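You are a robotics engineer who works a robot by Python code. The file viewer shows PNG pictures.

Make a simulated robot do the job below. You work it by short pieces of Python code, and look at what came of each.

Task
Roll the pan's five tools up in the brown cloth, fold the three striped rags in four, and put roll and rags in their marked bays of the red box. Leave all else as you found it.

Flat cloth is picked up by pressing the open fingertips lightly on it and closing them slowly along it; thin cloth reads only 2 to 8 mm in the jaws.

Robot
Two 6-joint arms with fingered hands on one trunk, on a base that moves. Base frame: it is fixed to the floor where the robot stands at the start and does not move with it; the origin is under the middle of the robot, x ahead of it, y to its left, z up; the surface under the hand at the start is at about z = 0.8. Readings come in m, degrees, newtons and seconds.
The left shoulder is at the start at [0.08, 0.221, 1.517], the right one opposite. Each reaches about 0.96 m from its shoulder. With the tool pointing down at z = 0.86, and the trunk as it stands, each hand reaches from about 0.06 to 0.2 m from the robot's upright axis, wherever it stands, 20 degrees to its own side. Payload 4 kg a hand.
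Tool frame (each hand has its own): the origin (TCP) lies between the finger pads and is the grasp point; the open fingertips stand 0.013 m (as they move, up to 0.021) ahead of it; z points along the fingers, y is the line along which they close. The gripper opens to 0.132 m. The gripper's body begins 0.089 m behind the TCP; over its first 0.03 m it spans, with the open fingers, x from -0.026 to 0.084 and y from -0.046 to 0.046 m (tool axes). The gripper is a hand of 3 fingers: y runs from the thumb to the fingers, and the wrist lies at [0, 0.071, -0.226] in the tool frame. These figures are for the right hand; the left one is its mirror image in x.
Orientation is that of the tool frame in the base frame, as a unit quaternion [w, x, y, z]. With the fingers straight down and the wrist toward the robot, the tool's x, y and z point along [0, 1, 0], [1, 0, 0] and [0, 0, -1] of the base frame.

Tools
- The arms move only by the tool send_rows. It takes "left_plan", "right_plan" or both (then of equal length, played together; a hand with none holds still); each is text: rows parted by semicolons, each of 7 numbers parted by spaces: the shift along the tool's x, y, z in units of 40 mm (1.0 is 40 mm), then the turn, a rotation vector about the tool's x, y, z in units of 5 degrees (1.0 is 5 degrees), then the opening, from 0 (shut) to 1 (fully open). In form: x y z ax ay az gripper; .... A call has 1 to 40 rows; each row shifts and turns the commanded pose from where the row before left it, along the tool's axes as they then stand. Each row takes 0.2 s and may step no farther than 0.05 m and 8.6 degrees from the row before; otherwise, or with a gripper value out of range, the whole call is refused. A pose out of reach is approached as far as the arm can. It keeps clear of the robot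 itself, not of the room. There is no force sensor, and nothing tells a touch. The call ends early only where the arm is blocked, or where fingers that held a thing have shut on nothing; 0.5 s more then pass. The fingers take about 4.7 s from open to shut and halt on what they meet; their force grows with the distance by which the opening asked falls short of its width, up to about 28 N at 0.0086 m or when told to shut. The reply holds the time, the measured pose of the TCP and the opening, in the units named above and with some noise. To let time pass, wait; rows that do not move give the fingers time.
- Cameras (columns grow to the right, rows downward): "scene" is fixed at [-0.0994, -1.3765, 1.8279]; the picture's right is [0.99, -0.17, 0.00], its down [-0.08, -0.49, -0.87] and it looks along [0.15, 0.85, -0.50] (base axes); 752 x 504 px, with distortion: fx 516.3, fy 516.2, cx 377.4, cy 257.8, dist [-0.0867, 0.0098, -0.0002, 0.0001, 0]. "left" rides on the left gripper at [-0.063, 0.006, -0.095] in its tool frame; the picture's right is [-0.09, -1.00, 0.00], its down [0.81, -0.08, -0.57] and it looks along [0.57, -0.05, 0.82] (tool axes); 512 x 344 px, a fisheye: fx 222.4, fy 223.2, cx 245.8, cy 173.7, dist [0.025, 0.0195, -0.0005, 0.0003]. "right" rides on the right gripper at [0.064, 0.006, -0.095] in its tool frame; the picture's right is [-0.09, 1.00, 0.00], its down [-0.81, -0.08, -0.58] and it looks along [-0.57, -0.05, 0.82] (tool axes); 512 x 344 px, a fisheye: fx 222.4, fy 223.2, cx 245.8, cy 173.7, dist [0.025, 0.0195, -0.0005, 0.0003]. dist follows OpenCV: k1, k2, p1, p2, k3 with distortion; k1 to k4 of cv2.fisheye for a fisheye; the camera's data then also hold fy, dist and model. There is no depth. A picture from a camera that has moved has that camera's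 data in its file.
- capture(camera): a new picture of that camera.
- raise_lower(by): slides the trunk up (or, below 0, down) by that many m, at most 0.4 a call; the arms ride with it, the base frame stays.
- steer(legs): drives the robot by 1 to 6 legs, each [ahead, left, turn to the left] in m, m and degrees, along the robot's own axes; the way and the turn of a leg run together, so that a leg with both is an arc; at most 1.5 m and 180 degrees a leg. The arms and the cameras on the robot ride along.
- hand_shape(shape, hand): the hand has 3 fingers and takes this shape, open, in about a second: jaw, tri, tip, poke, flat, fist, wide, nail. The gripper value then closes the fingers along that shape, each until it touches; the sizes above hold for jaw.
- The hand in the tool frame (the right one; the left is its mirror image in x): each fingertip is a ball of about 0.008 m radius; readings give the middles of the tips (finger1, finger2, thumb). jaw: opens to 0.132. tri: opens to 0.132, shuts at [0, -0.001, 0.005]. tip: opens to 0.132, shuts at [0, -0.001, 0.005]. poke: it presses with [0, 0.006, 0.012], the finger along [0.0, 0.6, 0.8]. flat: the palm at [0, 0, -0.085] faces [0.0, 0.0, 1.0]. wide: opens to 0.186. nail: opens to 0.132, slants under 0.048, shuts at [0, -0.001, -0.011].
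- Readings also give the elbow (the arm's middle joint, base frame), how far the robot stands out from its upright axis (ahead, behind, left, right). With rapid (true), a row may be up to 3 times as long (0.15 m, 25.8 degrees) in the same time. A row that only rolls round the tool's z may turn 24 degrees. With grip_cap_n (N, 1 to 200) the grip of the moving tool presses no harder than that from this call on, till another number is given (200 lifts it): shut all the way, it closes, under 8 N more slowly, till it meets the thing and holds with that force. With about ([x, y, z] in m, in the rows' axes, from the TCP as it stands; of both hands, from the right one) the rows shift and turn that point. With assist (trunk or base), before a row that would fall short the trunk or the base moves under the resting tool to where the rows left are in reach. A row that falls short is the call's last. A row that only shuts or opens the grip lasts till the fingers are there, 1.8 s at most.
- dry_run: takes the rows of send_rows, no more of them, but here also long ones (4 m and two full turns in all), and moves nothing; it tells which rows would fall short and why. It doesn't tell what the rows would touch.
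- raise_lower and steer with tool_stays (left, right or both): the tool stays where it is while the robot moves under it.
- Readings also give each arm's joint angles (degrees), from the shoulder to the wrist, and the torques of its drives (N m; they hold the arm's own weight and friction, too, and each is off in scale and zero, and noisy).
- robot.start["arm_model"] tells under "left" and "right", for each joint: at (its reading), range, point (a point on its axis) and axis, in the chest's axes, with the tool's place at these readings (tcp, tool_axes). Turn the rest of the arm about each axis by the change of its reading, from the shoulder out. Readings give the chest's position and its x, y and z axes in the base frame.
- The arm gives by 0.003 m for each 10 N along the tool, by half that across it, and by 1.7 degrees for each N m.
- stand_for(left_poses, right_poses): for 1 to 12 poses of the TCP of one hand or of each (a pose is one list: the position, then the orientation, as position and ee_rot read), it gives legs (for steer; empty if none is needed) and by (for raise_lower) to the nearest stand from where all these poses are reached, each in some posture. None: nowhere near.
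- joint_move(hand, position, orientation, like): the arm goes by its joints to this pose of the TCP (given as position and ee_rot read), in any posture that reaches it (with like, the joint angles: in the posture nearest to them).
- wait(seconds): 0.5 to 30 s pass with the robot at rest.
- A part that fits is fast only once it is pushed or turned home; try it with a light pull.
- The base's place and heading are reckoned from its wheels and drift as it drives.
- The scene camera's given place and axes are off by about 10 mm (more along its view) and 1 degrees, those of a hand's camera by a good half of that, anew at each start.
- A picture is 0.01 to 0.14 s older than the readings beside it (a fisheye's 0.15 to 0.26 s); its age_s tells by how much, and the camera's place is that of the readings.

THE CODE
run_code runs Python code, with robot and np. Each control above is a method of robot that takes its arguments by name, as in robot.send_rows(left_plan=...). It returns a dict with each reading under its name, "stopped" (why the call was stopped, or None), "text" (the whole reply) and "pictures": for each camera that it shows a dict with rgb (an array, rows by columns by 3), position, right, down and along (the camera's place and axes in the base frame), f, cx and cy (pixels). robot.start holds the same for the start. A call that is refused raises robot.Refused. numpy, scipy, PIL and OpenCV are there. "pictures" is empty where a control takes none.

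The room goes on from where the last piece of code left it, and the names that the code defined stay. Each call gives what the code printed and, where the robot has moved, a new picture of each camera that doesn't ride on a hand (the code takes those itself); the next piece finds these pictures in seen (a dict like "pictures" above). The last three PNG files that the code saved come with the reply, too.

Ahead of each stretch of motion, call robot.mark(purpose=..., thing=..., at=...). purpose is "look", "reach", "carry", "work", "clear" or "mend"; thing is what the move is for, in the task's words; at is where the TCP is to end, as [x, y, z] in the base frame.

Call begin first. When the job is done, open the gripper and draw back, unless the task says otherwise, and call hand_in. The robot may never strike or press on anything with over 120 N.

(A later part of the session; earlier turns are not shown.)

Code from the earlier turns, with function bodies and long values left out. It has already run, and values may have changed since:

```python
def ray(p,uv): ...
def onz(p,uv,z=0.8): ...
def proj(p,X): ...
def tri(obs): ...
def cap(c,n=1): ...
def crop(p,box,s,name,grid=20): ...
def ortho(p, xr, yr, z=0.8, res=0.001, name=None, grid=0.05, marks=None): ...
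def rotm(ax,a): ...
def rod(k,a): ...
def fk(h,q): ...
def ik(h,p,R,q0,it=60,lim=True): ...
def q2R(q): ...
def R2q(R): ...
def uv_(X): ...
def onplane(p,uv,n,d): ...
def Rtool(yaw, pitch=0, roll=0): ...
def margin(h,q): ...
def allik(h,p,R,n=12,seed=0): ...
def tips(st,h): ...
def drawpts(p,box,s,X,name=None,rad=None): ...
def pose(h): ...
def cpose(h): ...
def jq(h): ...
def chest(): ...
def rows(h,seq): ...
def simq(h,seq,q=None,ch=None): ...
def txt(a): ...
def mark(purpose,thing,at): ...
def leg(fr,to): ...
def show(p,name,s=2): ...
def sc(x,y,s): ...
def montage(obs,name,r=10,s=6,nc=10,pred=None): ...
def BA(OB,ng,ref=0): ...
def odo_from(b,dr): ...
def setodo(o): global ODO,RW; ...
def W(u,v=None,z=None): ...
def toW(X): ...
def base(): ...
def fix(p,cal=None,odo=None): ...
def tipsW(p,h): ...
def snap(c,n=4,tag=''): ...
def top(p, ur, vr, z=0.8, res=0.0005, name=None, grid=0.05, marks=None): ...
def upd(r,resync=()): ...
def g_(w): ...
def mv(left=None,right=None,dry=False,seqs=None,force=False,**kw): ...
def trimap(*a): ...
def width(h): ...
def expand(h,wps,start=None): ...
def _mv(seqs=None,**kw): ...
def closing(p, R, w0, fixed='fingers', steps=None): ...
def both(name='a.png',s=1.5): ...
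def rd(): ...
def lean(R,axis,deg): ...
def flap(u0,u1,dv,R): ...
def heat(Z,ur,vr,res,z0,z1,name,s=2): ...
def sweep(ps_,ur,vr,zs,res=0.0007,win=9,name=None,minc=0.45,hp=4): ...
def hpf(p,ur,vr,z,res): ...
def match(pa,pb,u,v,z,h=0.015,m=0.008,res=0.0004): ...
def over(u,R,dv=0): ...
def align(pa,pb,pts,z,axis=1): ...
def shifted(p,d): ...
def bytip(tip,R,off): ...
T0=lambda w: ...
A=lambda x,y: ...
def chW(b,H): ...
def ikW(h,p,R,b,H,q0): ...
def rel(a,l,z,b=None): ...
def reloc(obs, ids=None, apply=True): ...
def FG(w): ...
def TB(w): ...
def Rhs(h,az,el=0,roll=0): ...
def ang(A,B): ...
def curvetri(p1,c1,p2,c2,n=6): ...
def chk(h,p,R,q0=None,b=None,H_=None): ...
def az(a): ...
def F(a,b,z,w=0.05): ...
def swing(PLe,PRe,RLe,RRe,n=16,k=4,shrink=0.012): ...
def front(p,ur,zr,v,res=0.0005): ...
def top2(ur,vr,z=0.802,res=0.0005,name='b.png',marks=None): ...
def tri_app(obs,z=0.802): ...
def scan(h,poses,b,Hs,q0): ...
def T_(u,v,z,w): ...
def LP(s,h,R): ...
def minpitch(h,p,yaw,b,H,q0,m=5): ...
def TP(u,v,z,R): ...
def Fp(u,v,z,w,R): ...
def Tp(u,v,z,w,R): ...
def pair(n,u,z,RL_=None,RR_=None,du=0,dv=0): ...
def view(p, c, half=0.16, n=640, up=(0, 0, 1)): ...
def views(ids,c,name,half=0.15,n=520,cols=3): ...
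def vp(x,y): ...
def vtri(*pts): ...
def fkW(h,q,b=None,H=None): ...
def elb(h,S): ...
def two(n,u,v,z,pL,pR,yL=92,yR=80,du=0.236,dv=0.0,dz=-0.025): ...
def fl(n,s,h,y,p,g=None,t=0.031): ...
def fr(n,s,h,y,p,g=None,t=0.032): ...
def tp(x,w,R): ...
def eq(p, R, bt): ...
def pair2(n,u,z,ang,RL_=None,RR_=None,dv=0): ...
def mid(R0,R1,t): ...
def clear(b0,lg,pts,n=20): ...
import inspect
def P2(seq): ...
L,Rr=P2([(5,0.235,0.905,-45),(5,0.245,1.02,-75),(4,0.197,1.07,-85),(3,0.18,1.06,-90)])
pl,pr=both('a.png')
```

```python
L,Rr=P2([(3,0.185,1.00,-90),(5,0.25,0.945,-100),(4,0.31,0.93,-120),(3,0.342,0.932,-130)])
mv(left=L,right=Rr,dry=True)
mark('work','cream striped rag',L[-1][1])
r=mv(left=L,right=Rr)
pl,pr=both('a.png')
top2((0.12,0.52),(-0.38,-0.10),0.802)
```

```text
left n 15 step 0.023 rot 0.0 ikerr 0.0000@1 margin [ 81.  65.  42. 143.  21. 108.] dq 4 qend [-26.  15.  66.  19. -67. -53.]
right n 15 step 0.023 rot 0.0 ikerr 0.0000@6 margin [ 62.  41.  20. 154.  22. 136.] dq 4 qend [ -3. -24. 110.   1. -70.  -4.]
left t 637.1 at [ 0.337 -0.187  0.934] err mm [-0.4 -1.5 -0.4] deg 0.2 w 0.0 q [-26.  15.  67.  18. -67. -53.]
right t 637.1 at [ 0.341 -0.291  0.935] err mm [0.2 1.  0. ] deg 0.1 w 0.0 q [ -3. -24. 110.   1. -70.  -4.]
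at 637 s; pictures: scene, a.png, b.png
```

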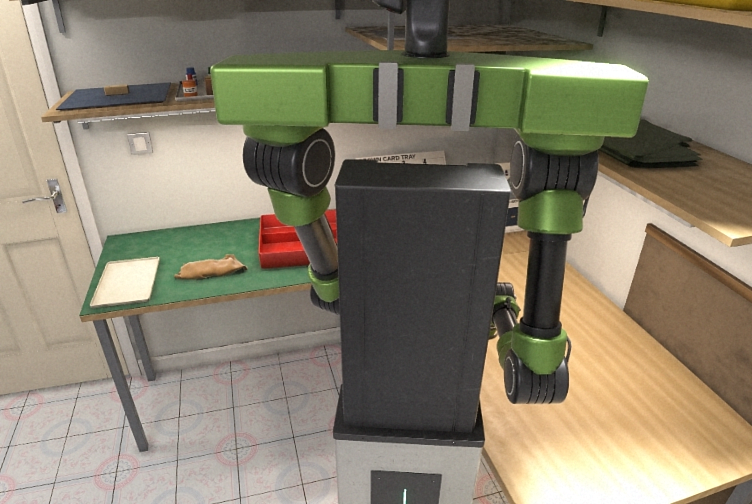

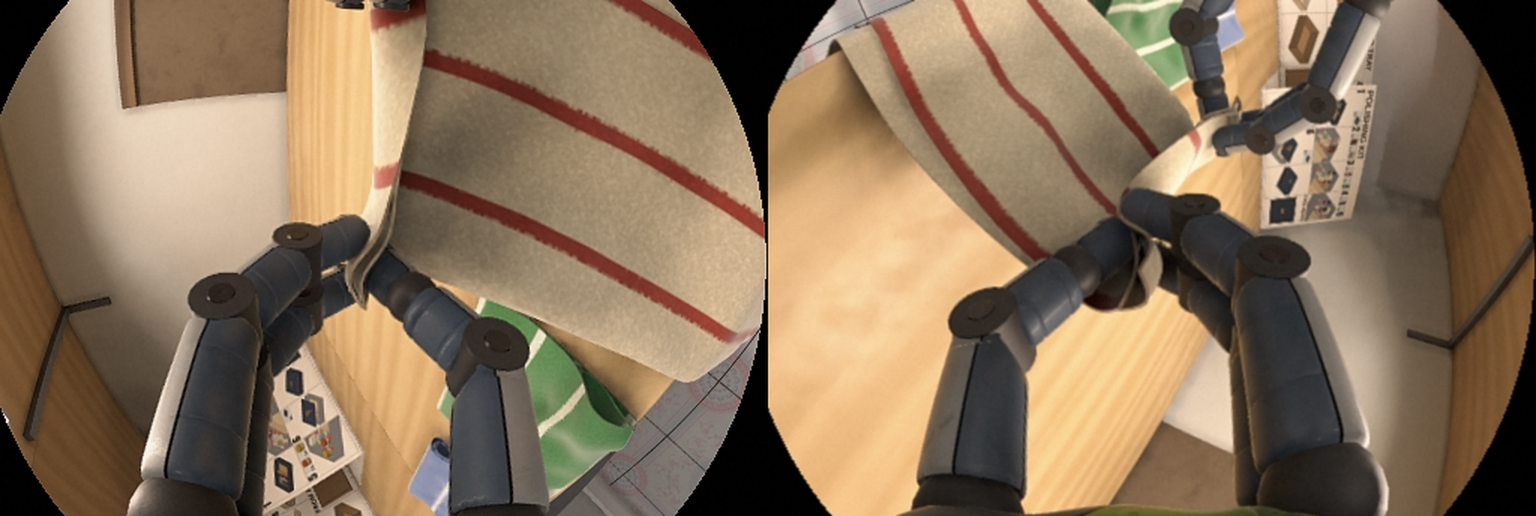

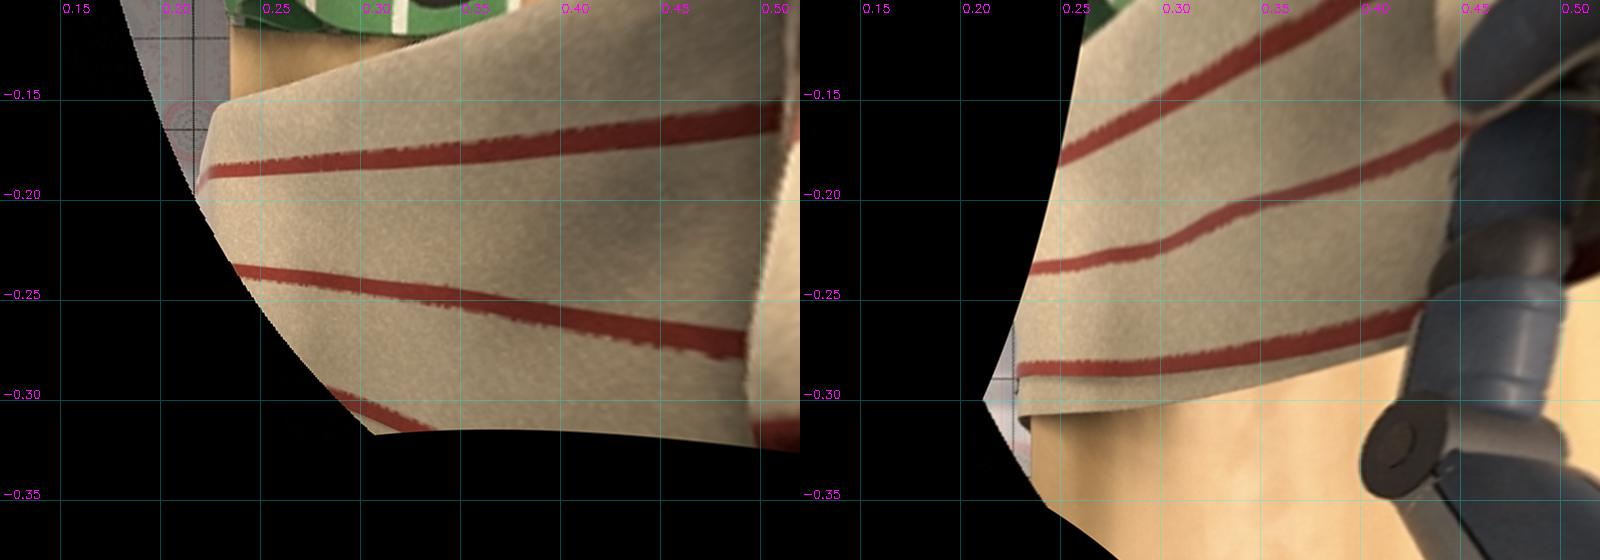

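```python
L,Rr=P2([(4,0.380,0.932,-130)])
mark('work','cream striped rag',L[-1][1])
r=mv(left=L,right=Rr)
pl,pr=both('a.png')
top2((0.12,0.52),(-0.38,-0.10),0.802)
```

```text
left t 638.9 at [ 0.375 -0.187  0.934] err mm [-0.2 -1.2 -0.1] deg 0.2 w 0.0 q [-30.  20.  60.  18. -64. -50.]
right t 638.9 at [ 0.38  -0.291  0.935] err mm [0.7 1.1 0.6] deg 0.2 w 0.0 q [  6. -22. 109.   4. -71. -14.]
at 639 s; pictures: scene, a.png, b.png
```

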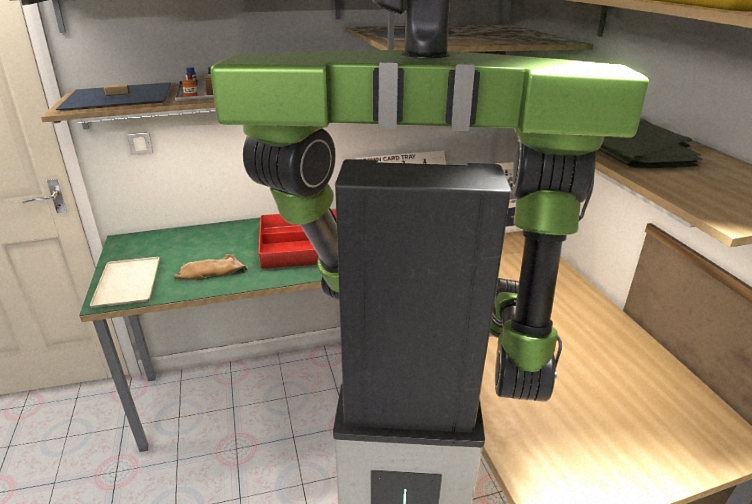

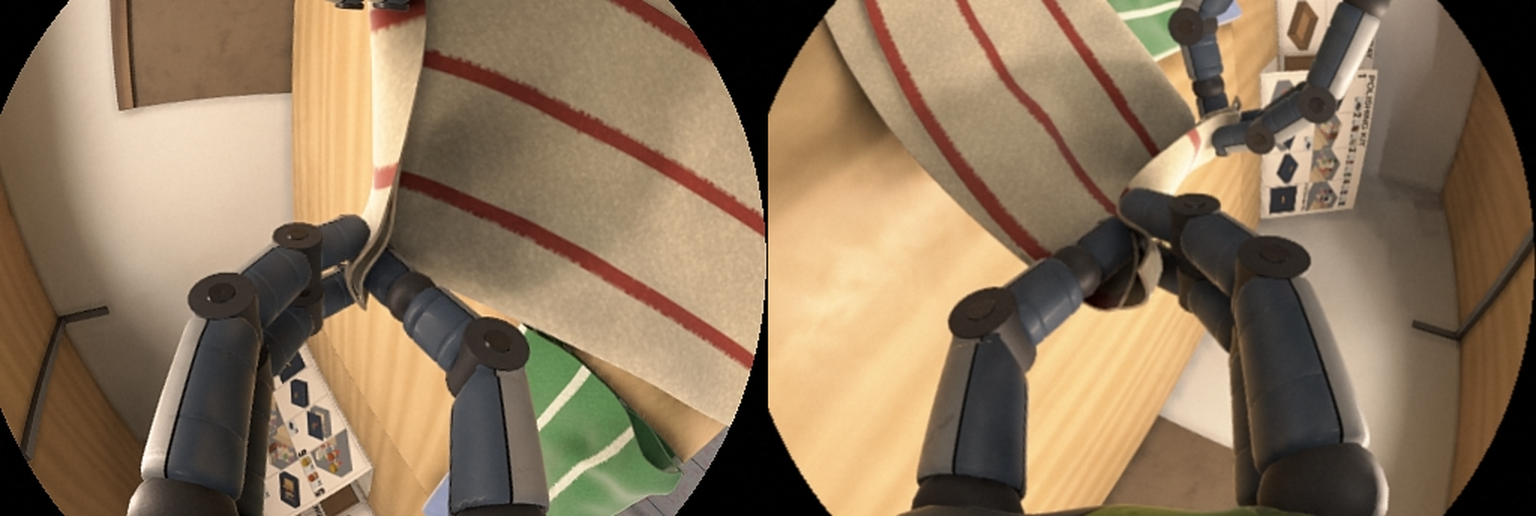

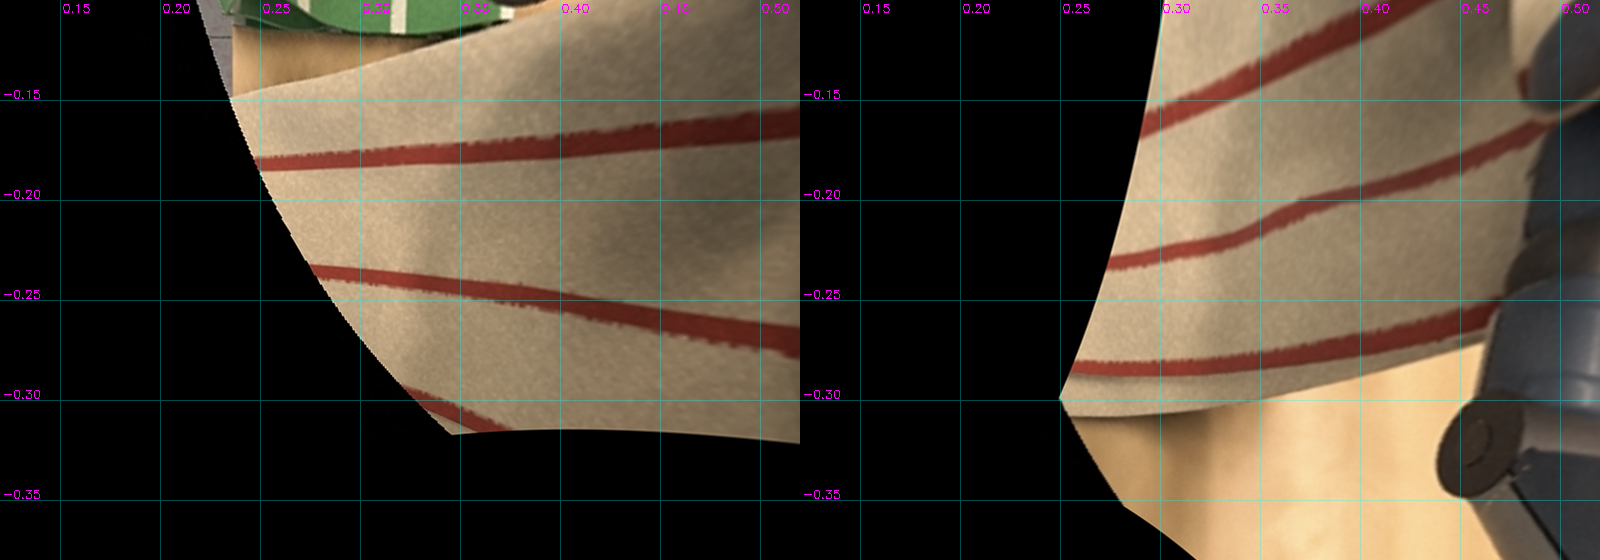

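```python
L,Rr=P2([(1,0.388,0.932,-130),(5,0.340,0.910,-100,Rtool(-4,59),Rtool(78,55))])
mark('work','cream striped rag',L[-1][1])
r=mv(left=L,right=Rr)
pl,pr=both('a.png')
top2((0.12,0.52),(-0.38,-0.10),0.802)
```

```text
left t 641.0 at [ 0.336 -0.187  0.913] err mm [ 0.7 -1.3  0.3] deg 0.4 w 0.0 q [-27.  17.  63.  15. -67. -52.]
right t 641.0 at [ 0.34  -0.291  0.913] err mm [0.8 1.  0.6] deg 0.3 w 0.0 q [ -4. -23. 106.   1. -68.  -4.]
at 641 s; pictures: scene, a.png, b.png
```

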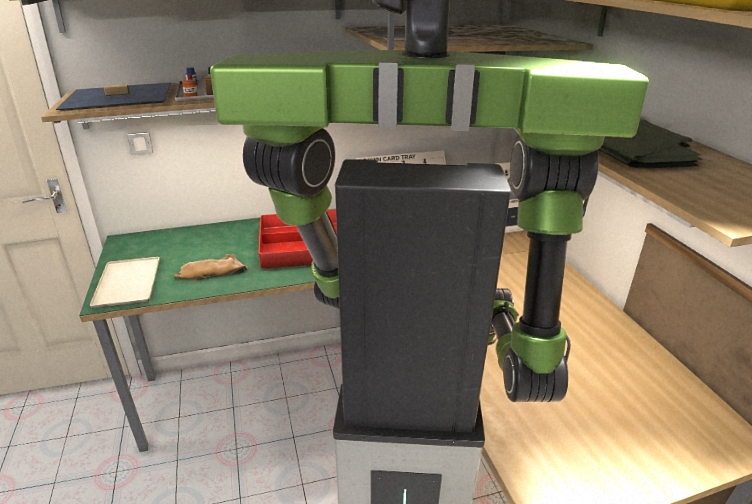

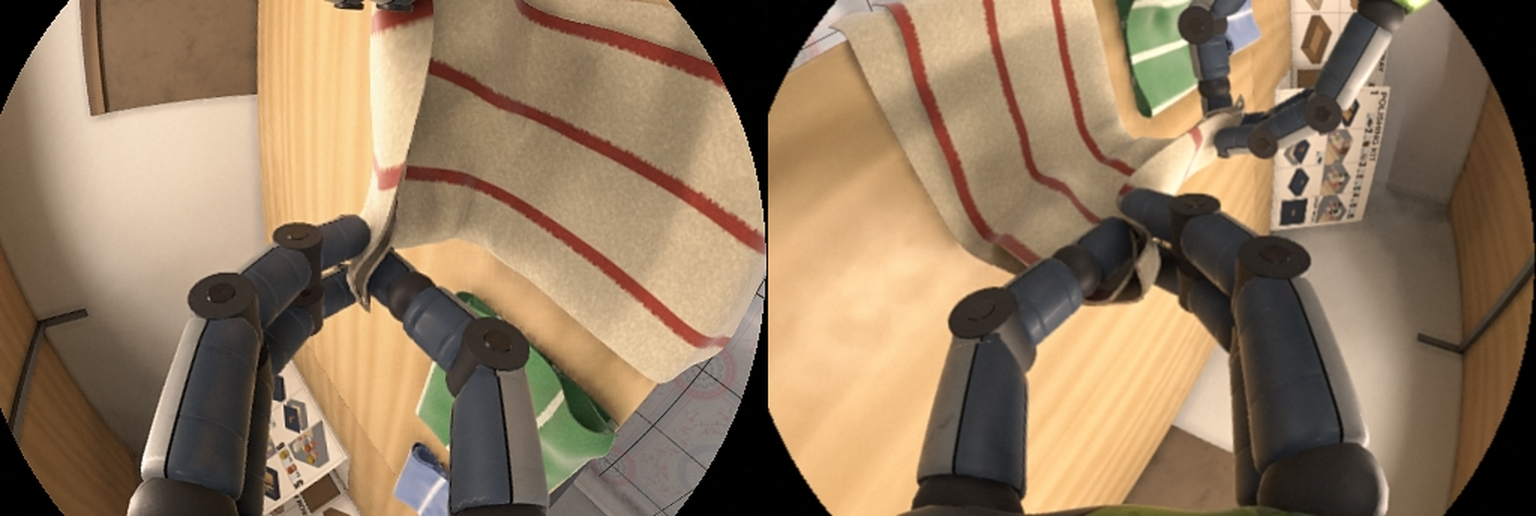

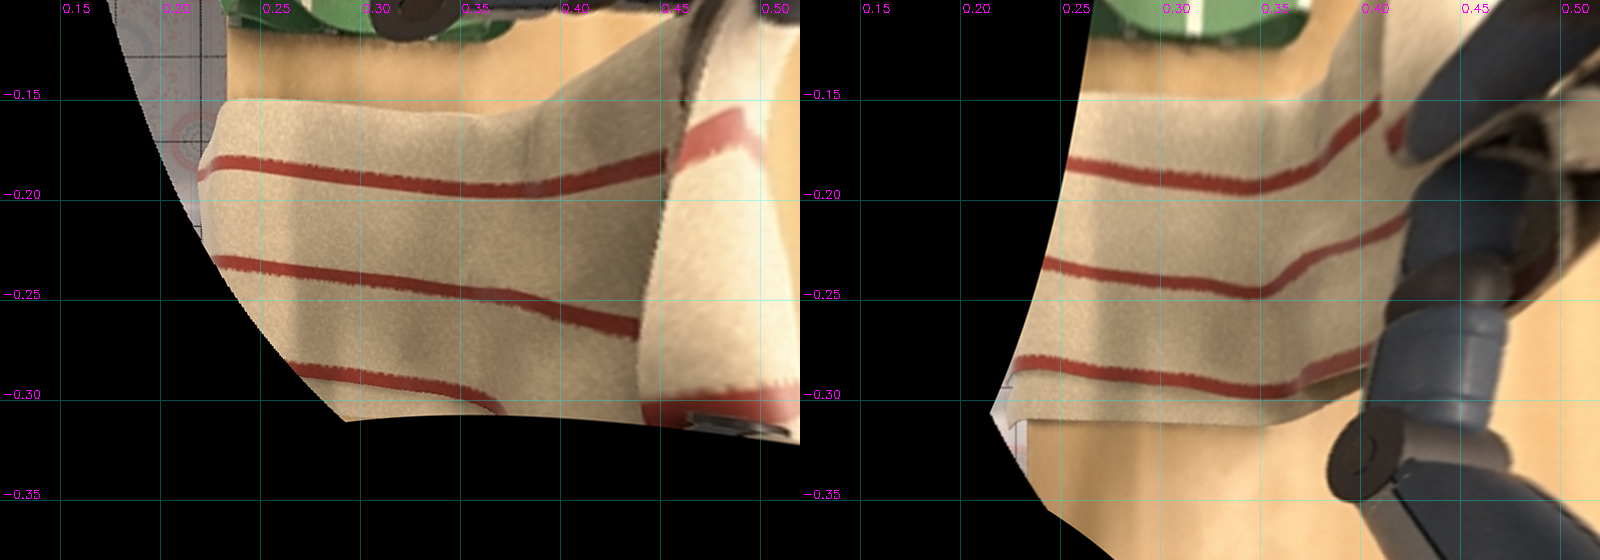

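```python
L,Rr=P2([(6,0.272,0.853,-45,Rtool(-4,52),Rtool(78,51))])
mark('work','cream striped rag',L[-1][1])
r=mv(left=L,right=Rr)
pl,pr=both('a.png')
top2((0.12,0.52),(-0.38,-0.10),0.802)
```

```text
left t 642.7 at [ 0.268 -0.187  0.856] err mm [ 0.2 -1.4  0.3] deg 0.1 w 0.0 q [-24.  13.  61.  10. -67. -54.]
right t 642.7 at [ 0.272 -0.29   0.857] err mm [0.6 1.6 0.6] deg 0.6 w 0.0 q [-21. -20.  96.  -3. -65.  14.]
at 643 s; pictures: scene, a.png, b.png
```

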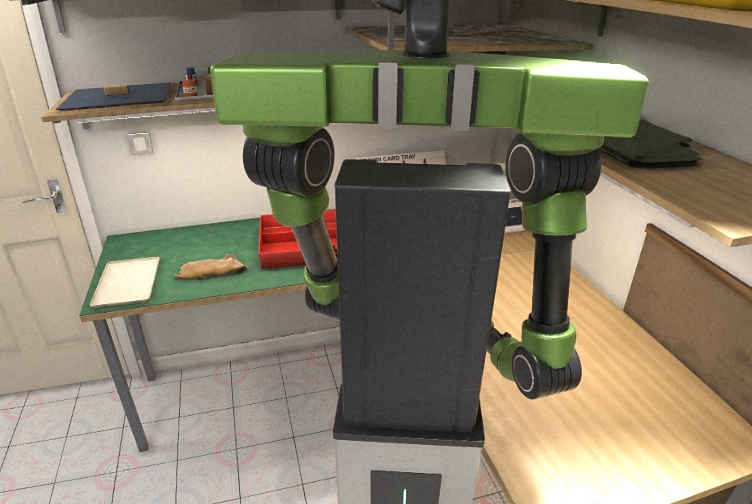

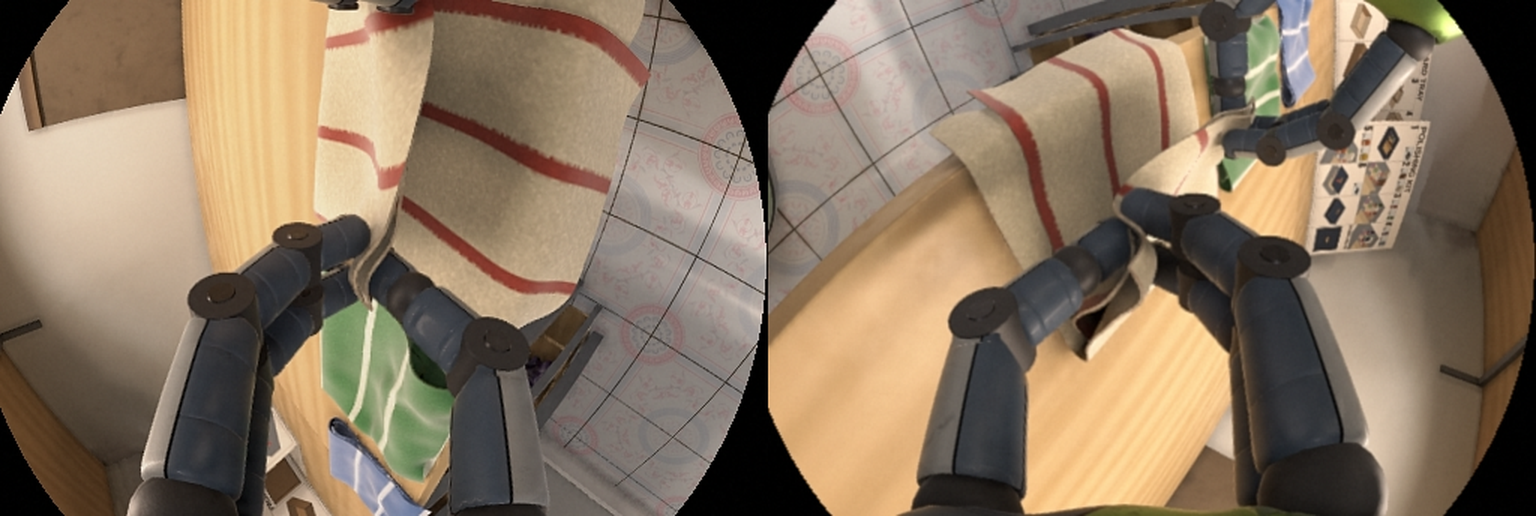

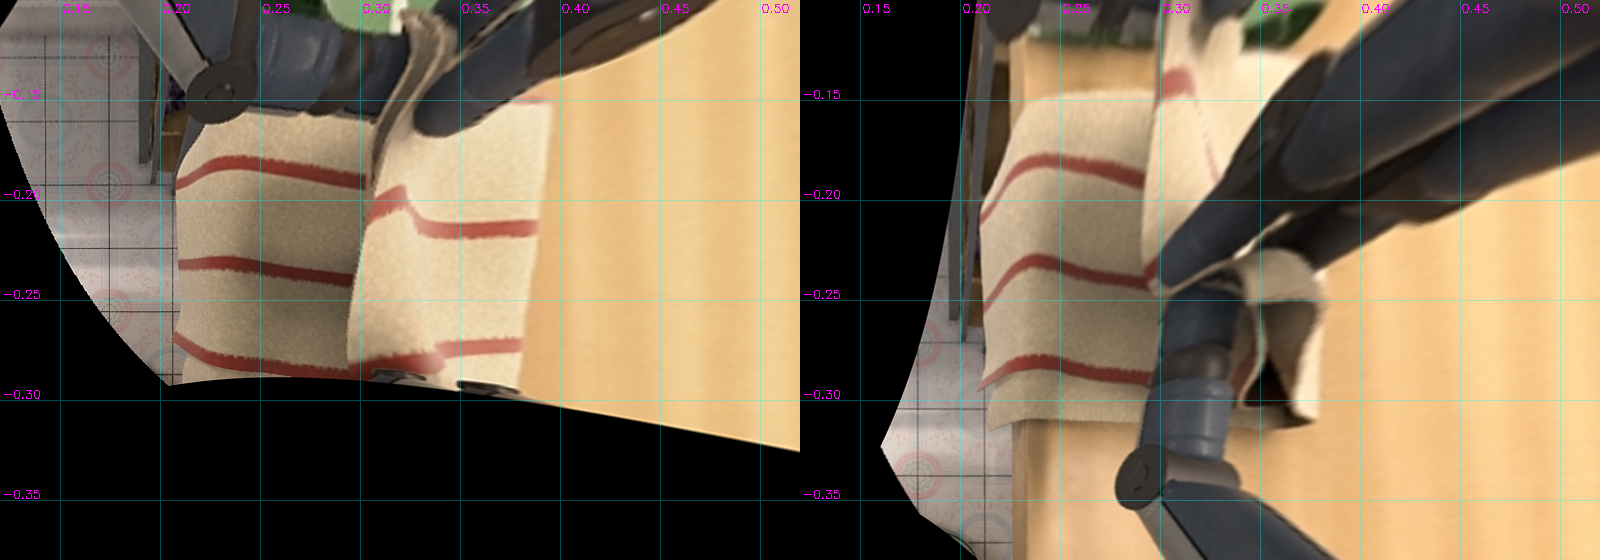

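```python
crop(pl,(340,0,460,230),4,'a.png',20)
crop(pr,(90,0,290,130),5,'b.png',20)
print(tri([(pl,(431,52)),(pr,(137,62))]))
print(tri([(pl,(406,124)),(pr,(187,41))]))
print(tri([(pl,(383,192)),(pr,(229,21))]))
```

```text
(array([ 0.214, -0.273,  0.756]), [array([-2.2, -0.5]), array([-0.9, -1.5])])
(array([ 0.217, -0.224,  0.76 ]), [array([-1.6, -0.5]), array([-0.6, -1.1])])
(array([ 0.214, -0.174,  0.768]), [array([-1.2, -0.5]), array([-0.4, -0.9])])
at 643 s; pictures: a.png, b.png
```

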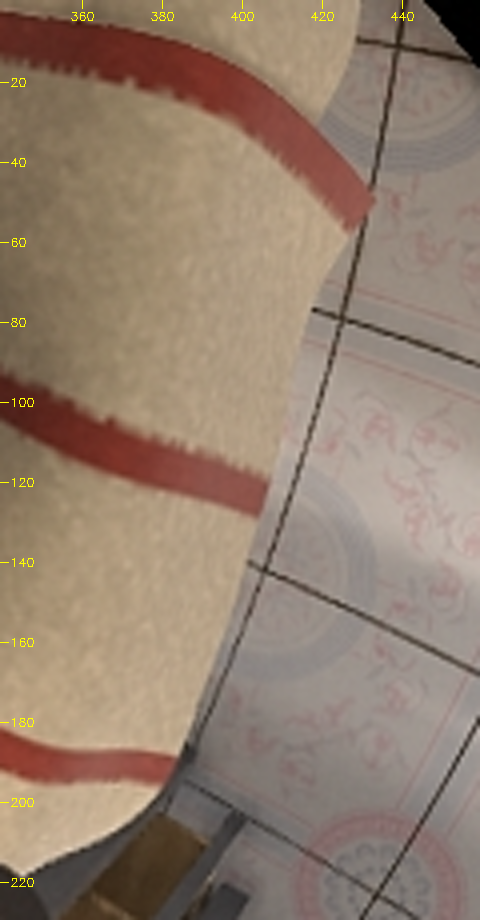

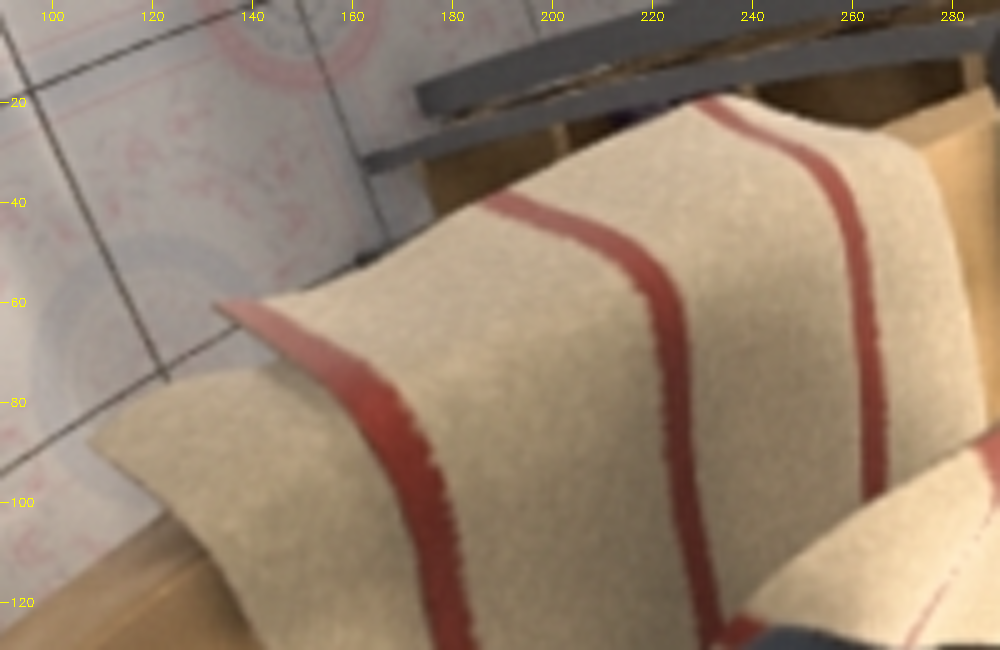

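```python
RLb=Rtool(-6,52);RRb=Rtool(76,52)
L=[(3,TP(0.240,-0.181,0.830,RLb),RLb,None),(4,TP(0.200,-0.174,0.815,RLb),RLb,None)]
Rr=[(3,TP(0.235,-0.283,0.830,RRb),RRb,None),(4,TP(0.190,-0.276,0.815,RRb),RRb,None)]
mv(left=L,right=Rr,dry=True)
mark('work','cream striped rag',L[-1][1])
r=mv(left=L,right=Rr)
pl,pr=both('a.png')
top2((0.12,0.52),(-0.38,-0.10),0.806)
```

```text
left n 7 step 0.015 rot 0.7 ikerr 0.0001@6 margin [ 85.  77.  55. 152.  49. 105.] dq 3 qend [-14.  11.  57.  12. -63. -67.]
right n 7 step 0.017 rot 0.7 ikerr 0.0000@1 margin [ 66.  47.  53. 156.  51. 134.] dq 5 qend [-41. -14.  84.  -8. -61.  38.]
left t 644.6 at [ 0.196 -0.176  0.818] err mm [-0.5 -2.3 -0.1] deg 0.2 w 0.0 q [-14.  10.  58.  12. -63. -67.]
right t 644.6 at [ 0.189 -0.279  0.819] err mm [0.3 1.2 0.6] deg 0.2 w 0.0 q [-41. -14.  84.  -8. -60.  38.]
at 645 s; pictures: scene, a.png, b.png
```

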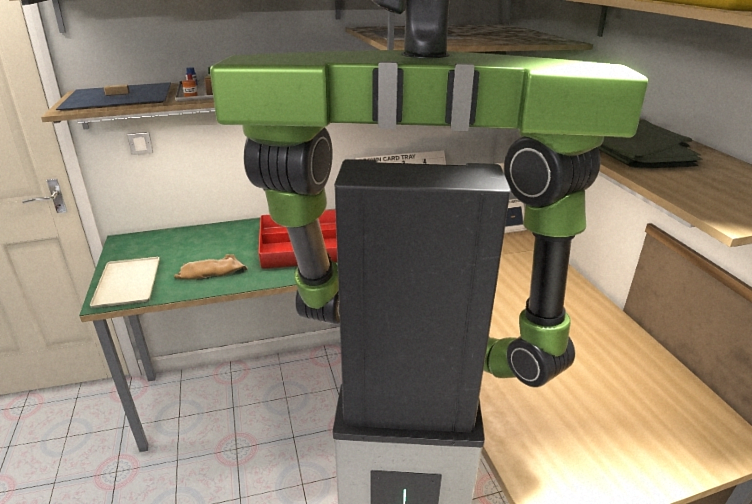

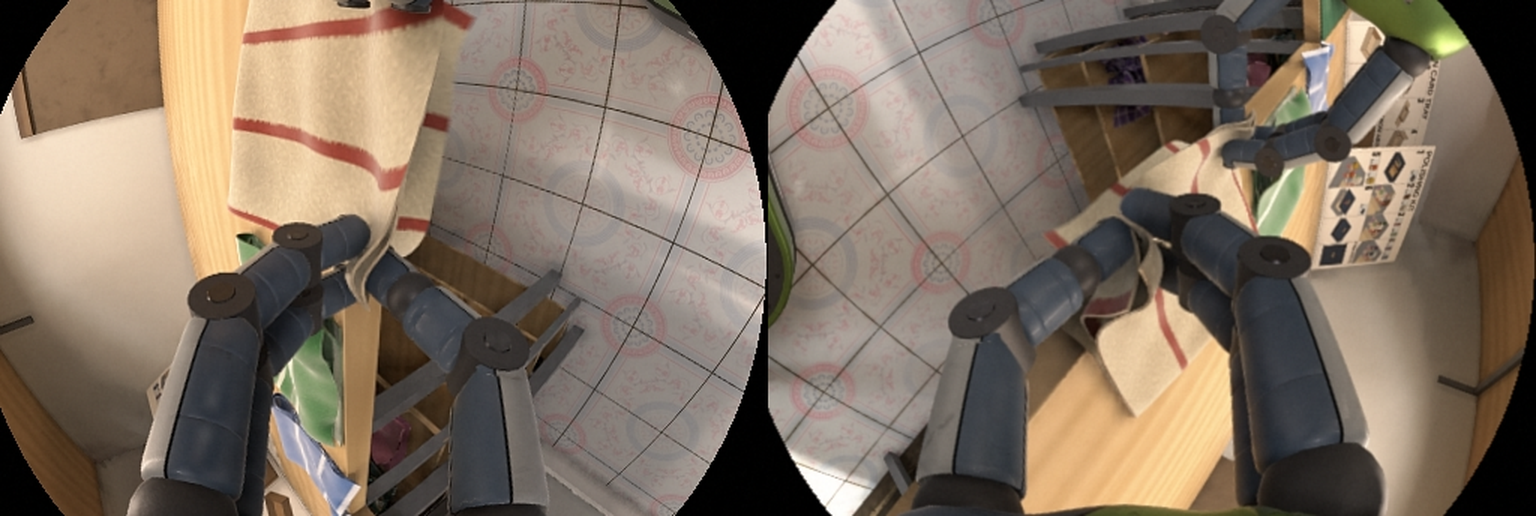

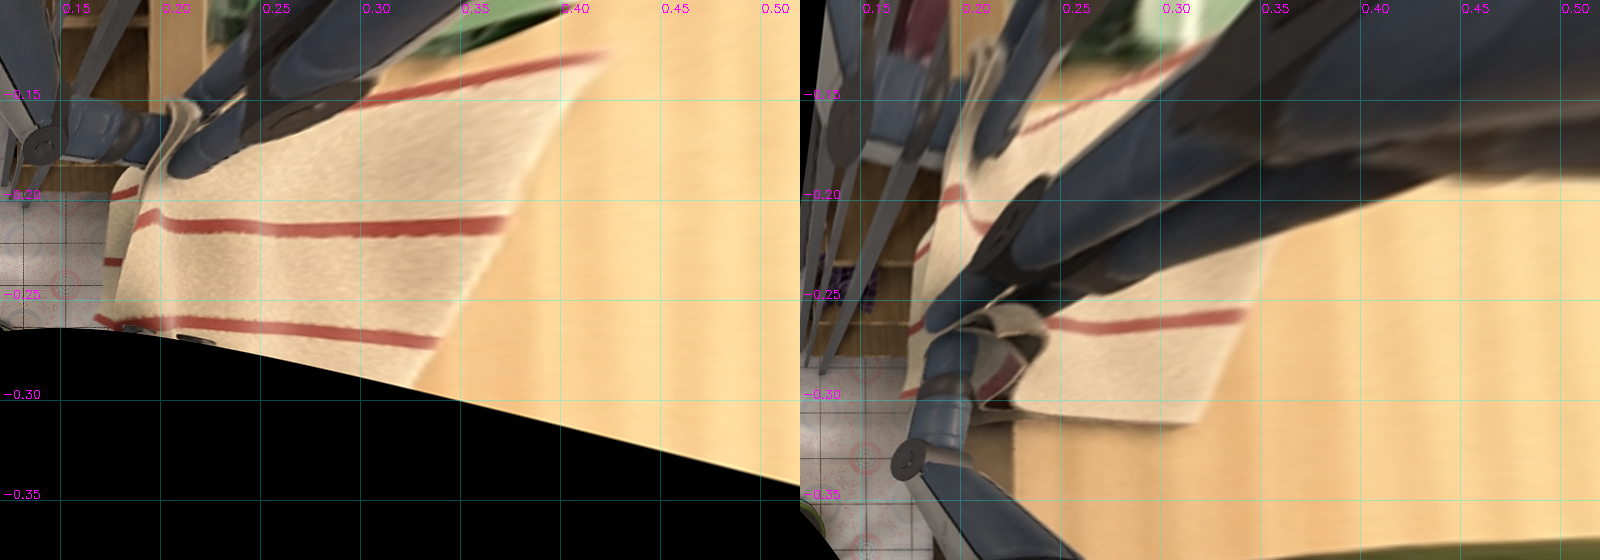

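```python
print(tri([(pl,(163,25)),(pr,(277,244))]))
views([pl,pr],(0.30,-0.23,0.81),'a.png',half=0.14,n=700,cols=2)
```

```text
(array([ 0.31 , -0.268,  0.815]), [array([-1.2,  0.1]), array([-0.9, -0.5])])
at 645 s; pictures: a.png
```

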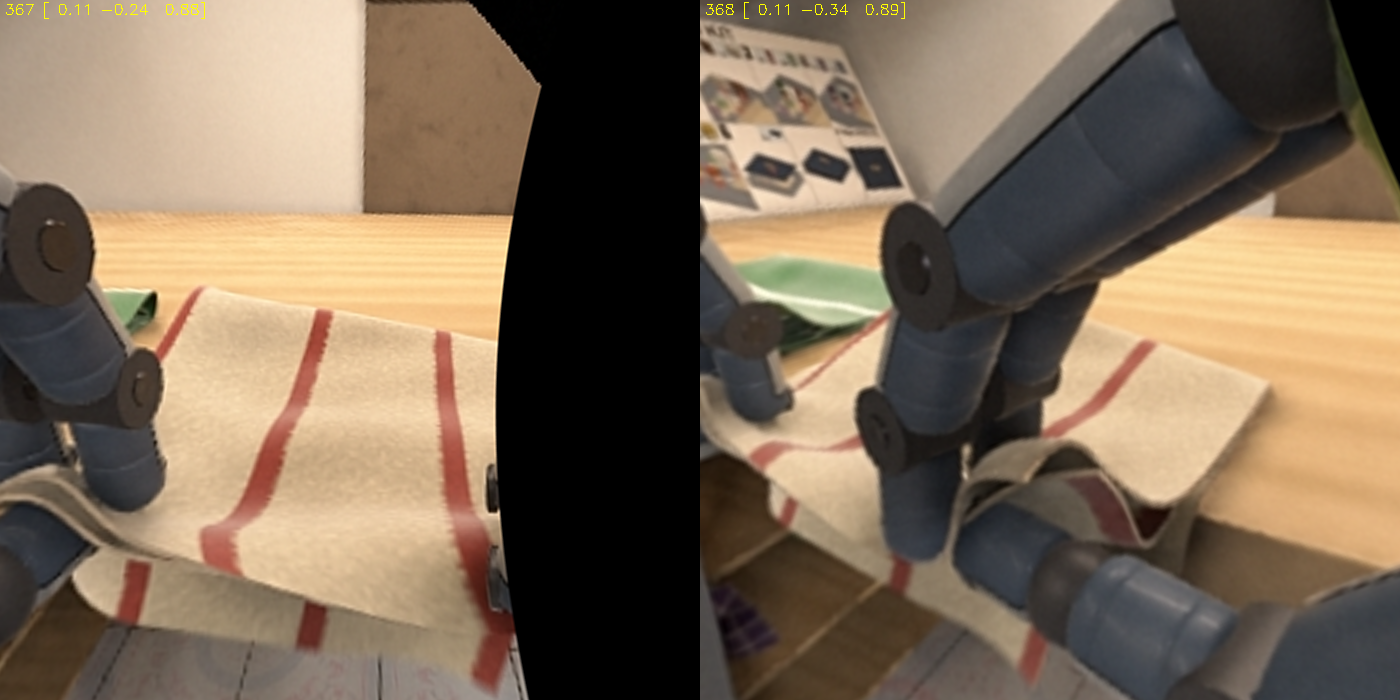

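```python
p,R=cpose('right'); th=p+R@np.array(TB(0)); print(th)
R36=Rtool(80,36); R45=Rtool(78,45)
Rr=[(3,Tp(th[0],th[1],th[2]-0.001,0.02,R),R,g_(0.02)),
    (3,Tp(0.176,-0.328,0.806,0.02,R),R,None),
    (3,Tp(0.215,-0.335,0.862,0.02,R45),R45,None),
    (5,Tp(0.296,-0.245,0.845,0.02,R36),R36,None)]
mv(right=Rr,dry=True)
mark('reach','cream striped rag',Rr[-1][1])
try:
    r=mv(right=Rr)
except RuntimeError as e: print(e)
pl,pr=both('a.png')
top2((0.12,0.52),(-0.38,-0.10),0.806)
```

```text
[ 0.188 -0.282  0.809]
right n 14 step 0.032 rot 2.4 ikerr 0.0000@1 margin [ 60.  44.  43. 155.  28. 127.] dq 7 qend [-14.  -4.  88.   0. -87.   4.]
right t 648.4 at [ 0.298 -0.233  0.859] err mm [ 0.2 -0.7 -0.4] deg 0.1 w 0.0226 q [-14.  -5.  88.   0. -87.   4.]
at 648 s; pictures: scene, a.png, b.png
```

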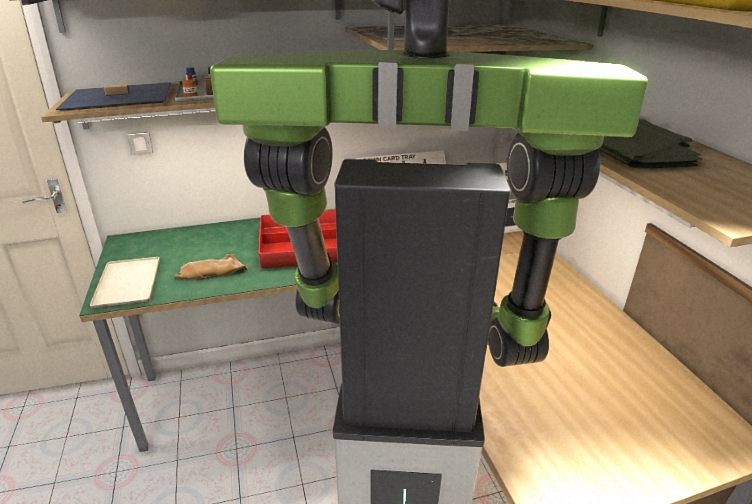

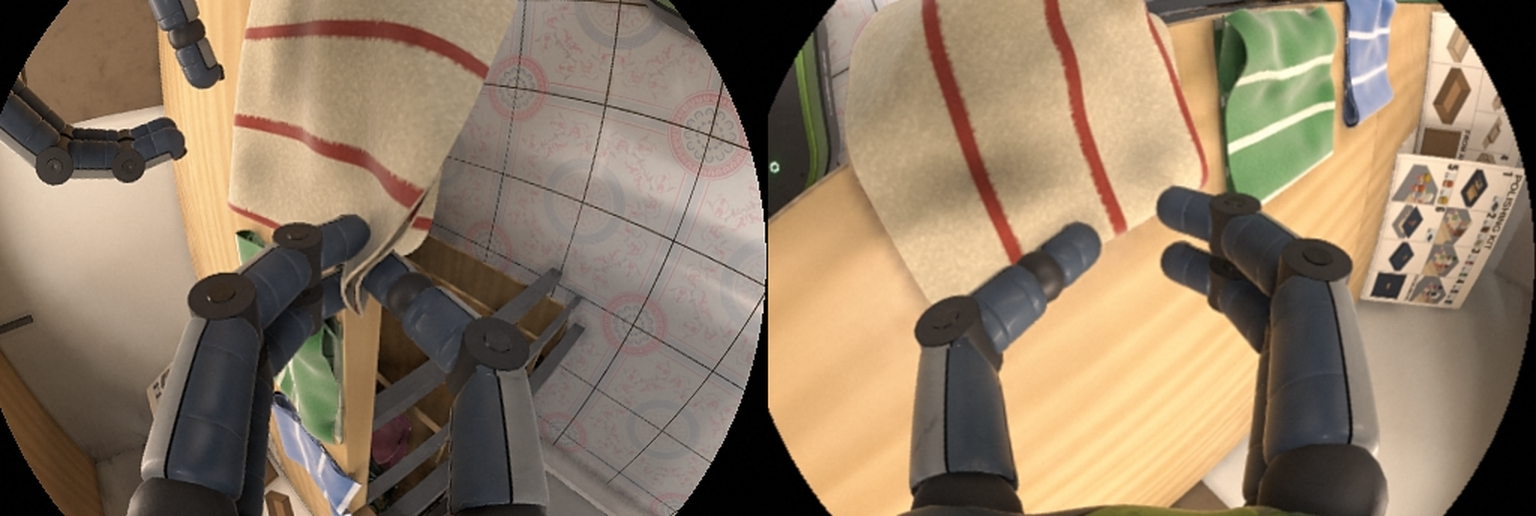

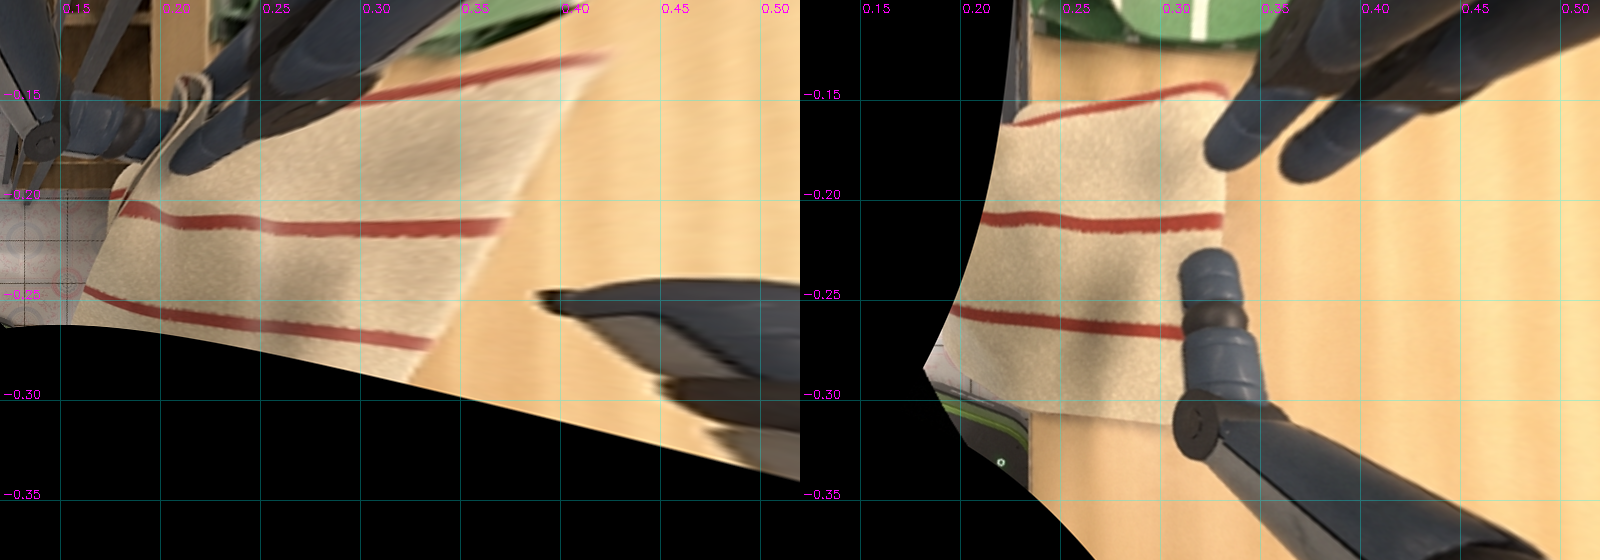

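```python
Rr=[(2,Tp(0.300,-0.243,0.820,0.02,R36),R36,None),(2,Tp(0.300,-0.243,0.8080,0.02,R36),R36,None),
    (5,Tp(0.326,-0.243,0.8080,0.02,R36),R36,None)]
L=[(4,None,None,None),(5,TP(0.220,-0.174,0.816,RLb),RLb,None)]
mark('work','cream striped rag',Rr[-1][1])
r=mv(left=L,right=Rr)
rd()
pl,pr=both('a.png')
top2((0.12,0.52),(-0.38,-0.10),0.806)
```

```text
left t 650.8 at [ 0.215 -0.174  0.82 ] err mm [-1.  -0.4  0.6] deg 0.1 w 0.0 q [-17.  13.  55.  12. -62. -65.]
right t 650.8 at [ 0.328 -0.23   0.825] err mm [-0.6  0.6  2.5] deg 0.1 w 0.0203 q [ -9.  -2.  79.   0. -81.  -1.]
left tipsW [[0.2217, -0.1866, 0.8197], [0.2247, -0.1637, 0.8189], [0.2158, -0.1735, 0.8113]] tool [[-0.0119, 0.0049, 0.0063], [0.0112, 0.0046, 0.0072], [0.0006, -0.0062, 0.0057]] tq [0.48, 12.29, -0.57, 6.52, 0.27, 0.15, -0.02]
right tipsW [[0.3188, -0.2104, 0.8321], [0.3433, -0.2146, 0.8315], [0.3254, -0.2413, 0.8113]] tool [[0.0121, 0.0182, 0.0044], [-0.0127, 0.018, 0.005], [0.0002, -0.0176, 0.004]] tq [4.09, 6.91, 0.14, 3.72, -0.9, -0.78, 0.23]
at 651 s; pictures: scene, a.png, b.png
```

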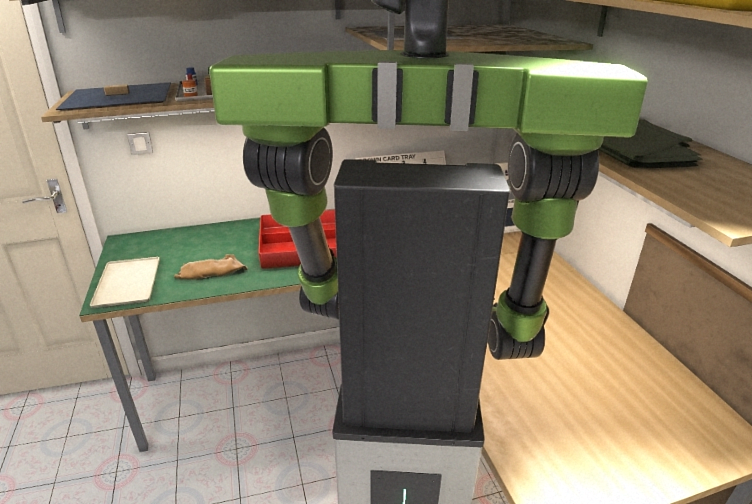

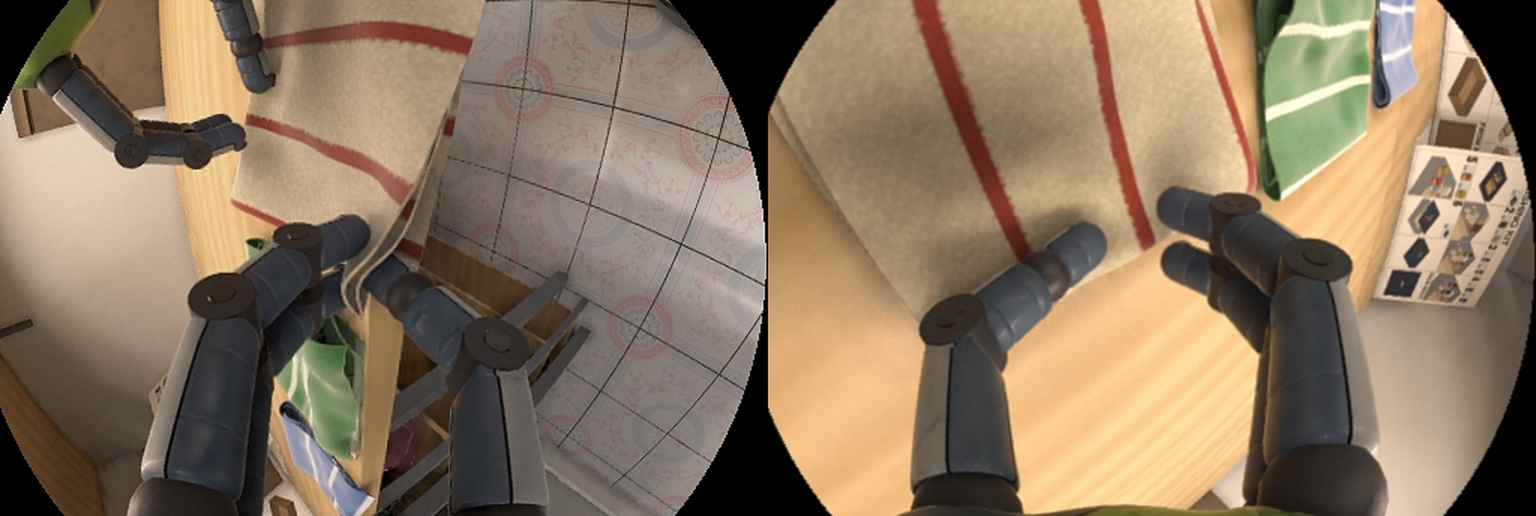

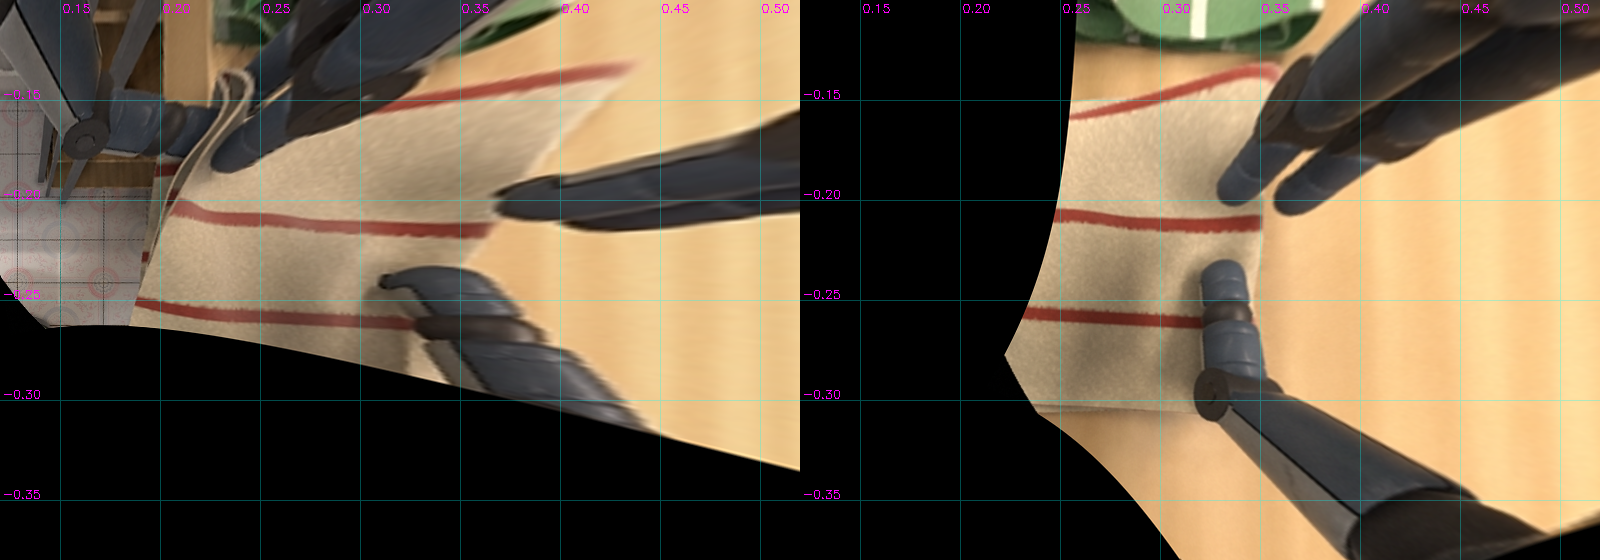

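```python
p,R=cpose('left'); th=p+R@np.array(TB(0)); print(th)
RLc=Rtool(-4,58)
L=[(3,Tp(th[0],th[1],th[2]-0.001,0.018,R),R,g_(0.018)),
   (3,Tp(0.183,-0.178,0.800,0.034,R),R,g_(0.034)),
   (4,Tp(0.192,-0.226,0.767,0.052,RLc),RLc,g_(0.052))]
mv(left=L,dry=True)
mark('reach','cream striped rag',L[-1][1])
try:
    r=mv(left=L)
except RuntimeError as e: print(e)
rd()
pl,pr=both('a.png')
views([pl,pr],(0.23,-0.23,0.80),'b.png',half=0.11,n=700,cols=2)
```

```text
[ 0.214 -0.173  0.81 ]
left n 10 step 0.017 rot 1.6 ikerr 0.0001@5 margin [ 89.  72.  52. 145.  51. 106.] dq 3 qend [-18.   6.  57.  19. -54. -66.]
left t 654.4 at [ 0.206 -0.227  0.8  ] err mm [-0.7  0.3  1.2] deg 0.2 w 0.0511 q [-18.   5.  58.  18. -54. -65.]
left tipsW [[0.2281, -0.2409, 0.8254], [0.2296, -0.2156, 0.8257], [0.1915, -0.2255, 0.7686]] tool [[-0.0125, 0.0336, 0.0056], [0.0128, 0.0336, 0.0052], [0.0001, -0.0346, 0.004]] tq [-0.27, 10.02, -0.74, 6.28, 0.25, 0.09, 0.02]
right tipsW [[0.3191, -0.2094, 0.8334], [0.3435, -0.2135, 0.8328], [0.326, -0.2411, 0.8119]] tool [[0.0121, 0.0182, 0.0044], [-0.0127, 0.018, 0.005], [-0.0003, -0.0187, 0.004]] tq [4.44, 4.0, 0.29, 2.53, -0.85, -1.16, 0.18]
at 654 s; pictures: scene, a.png, b.png
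```

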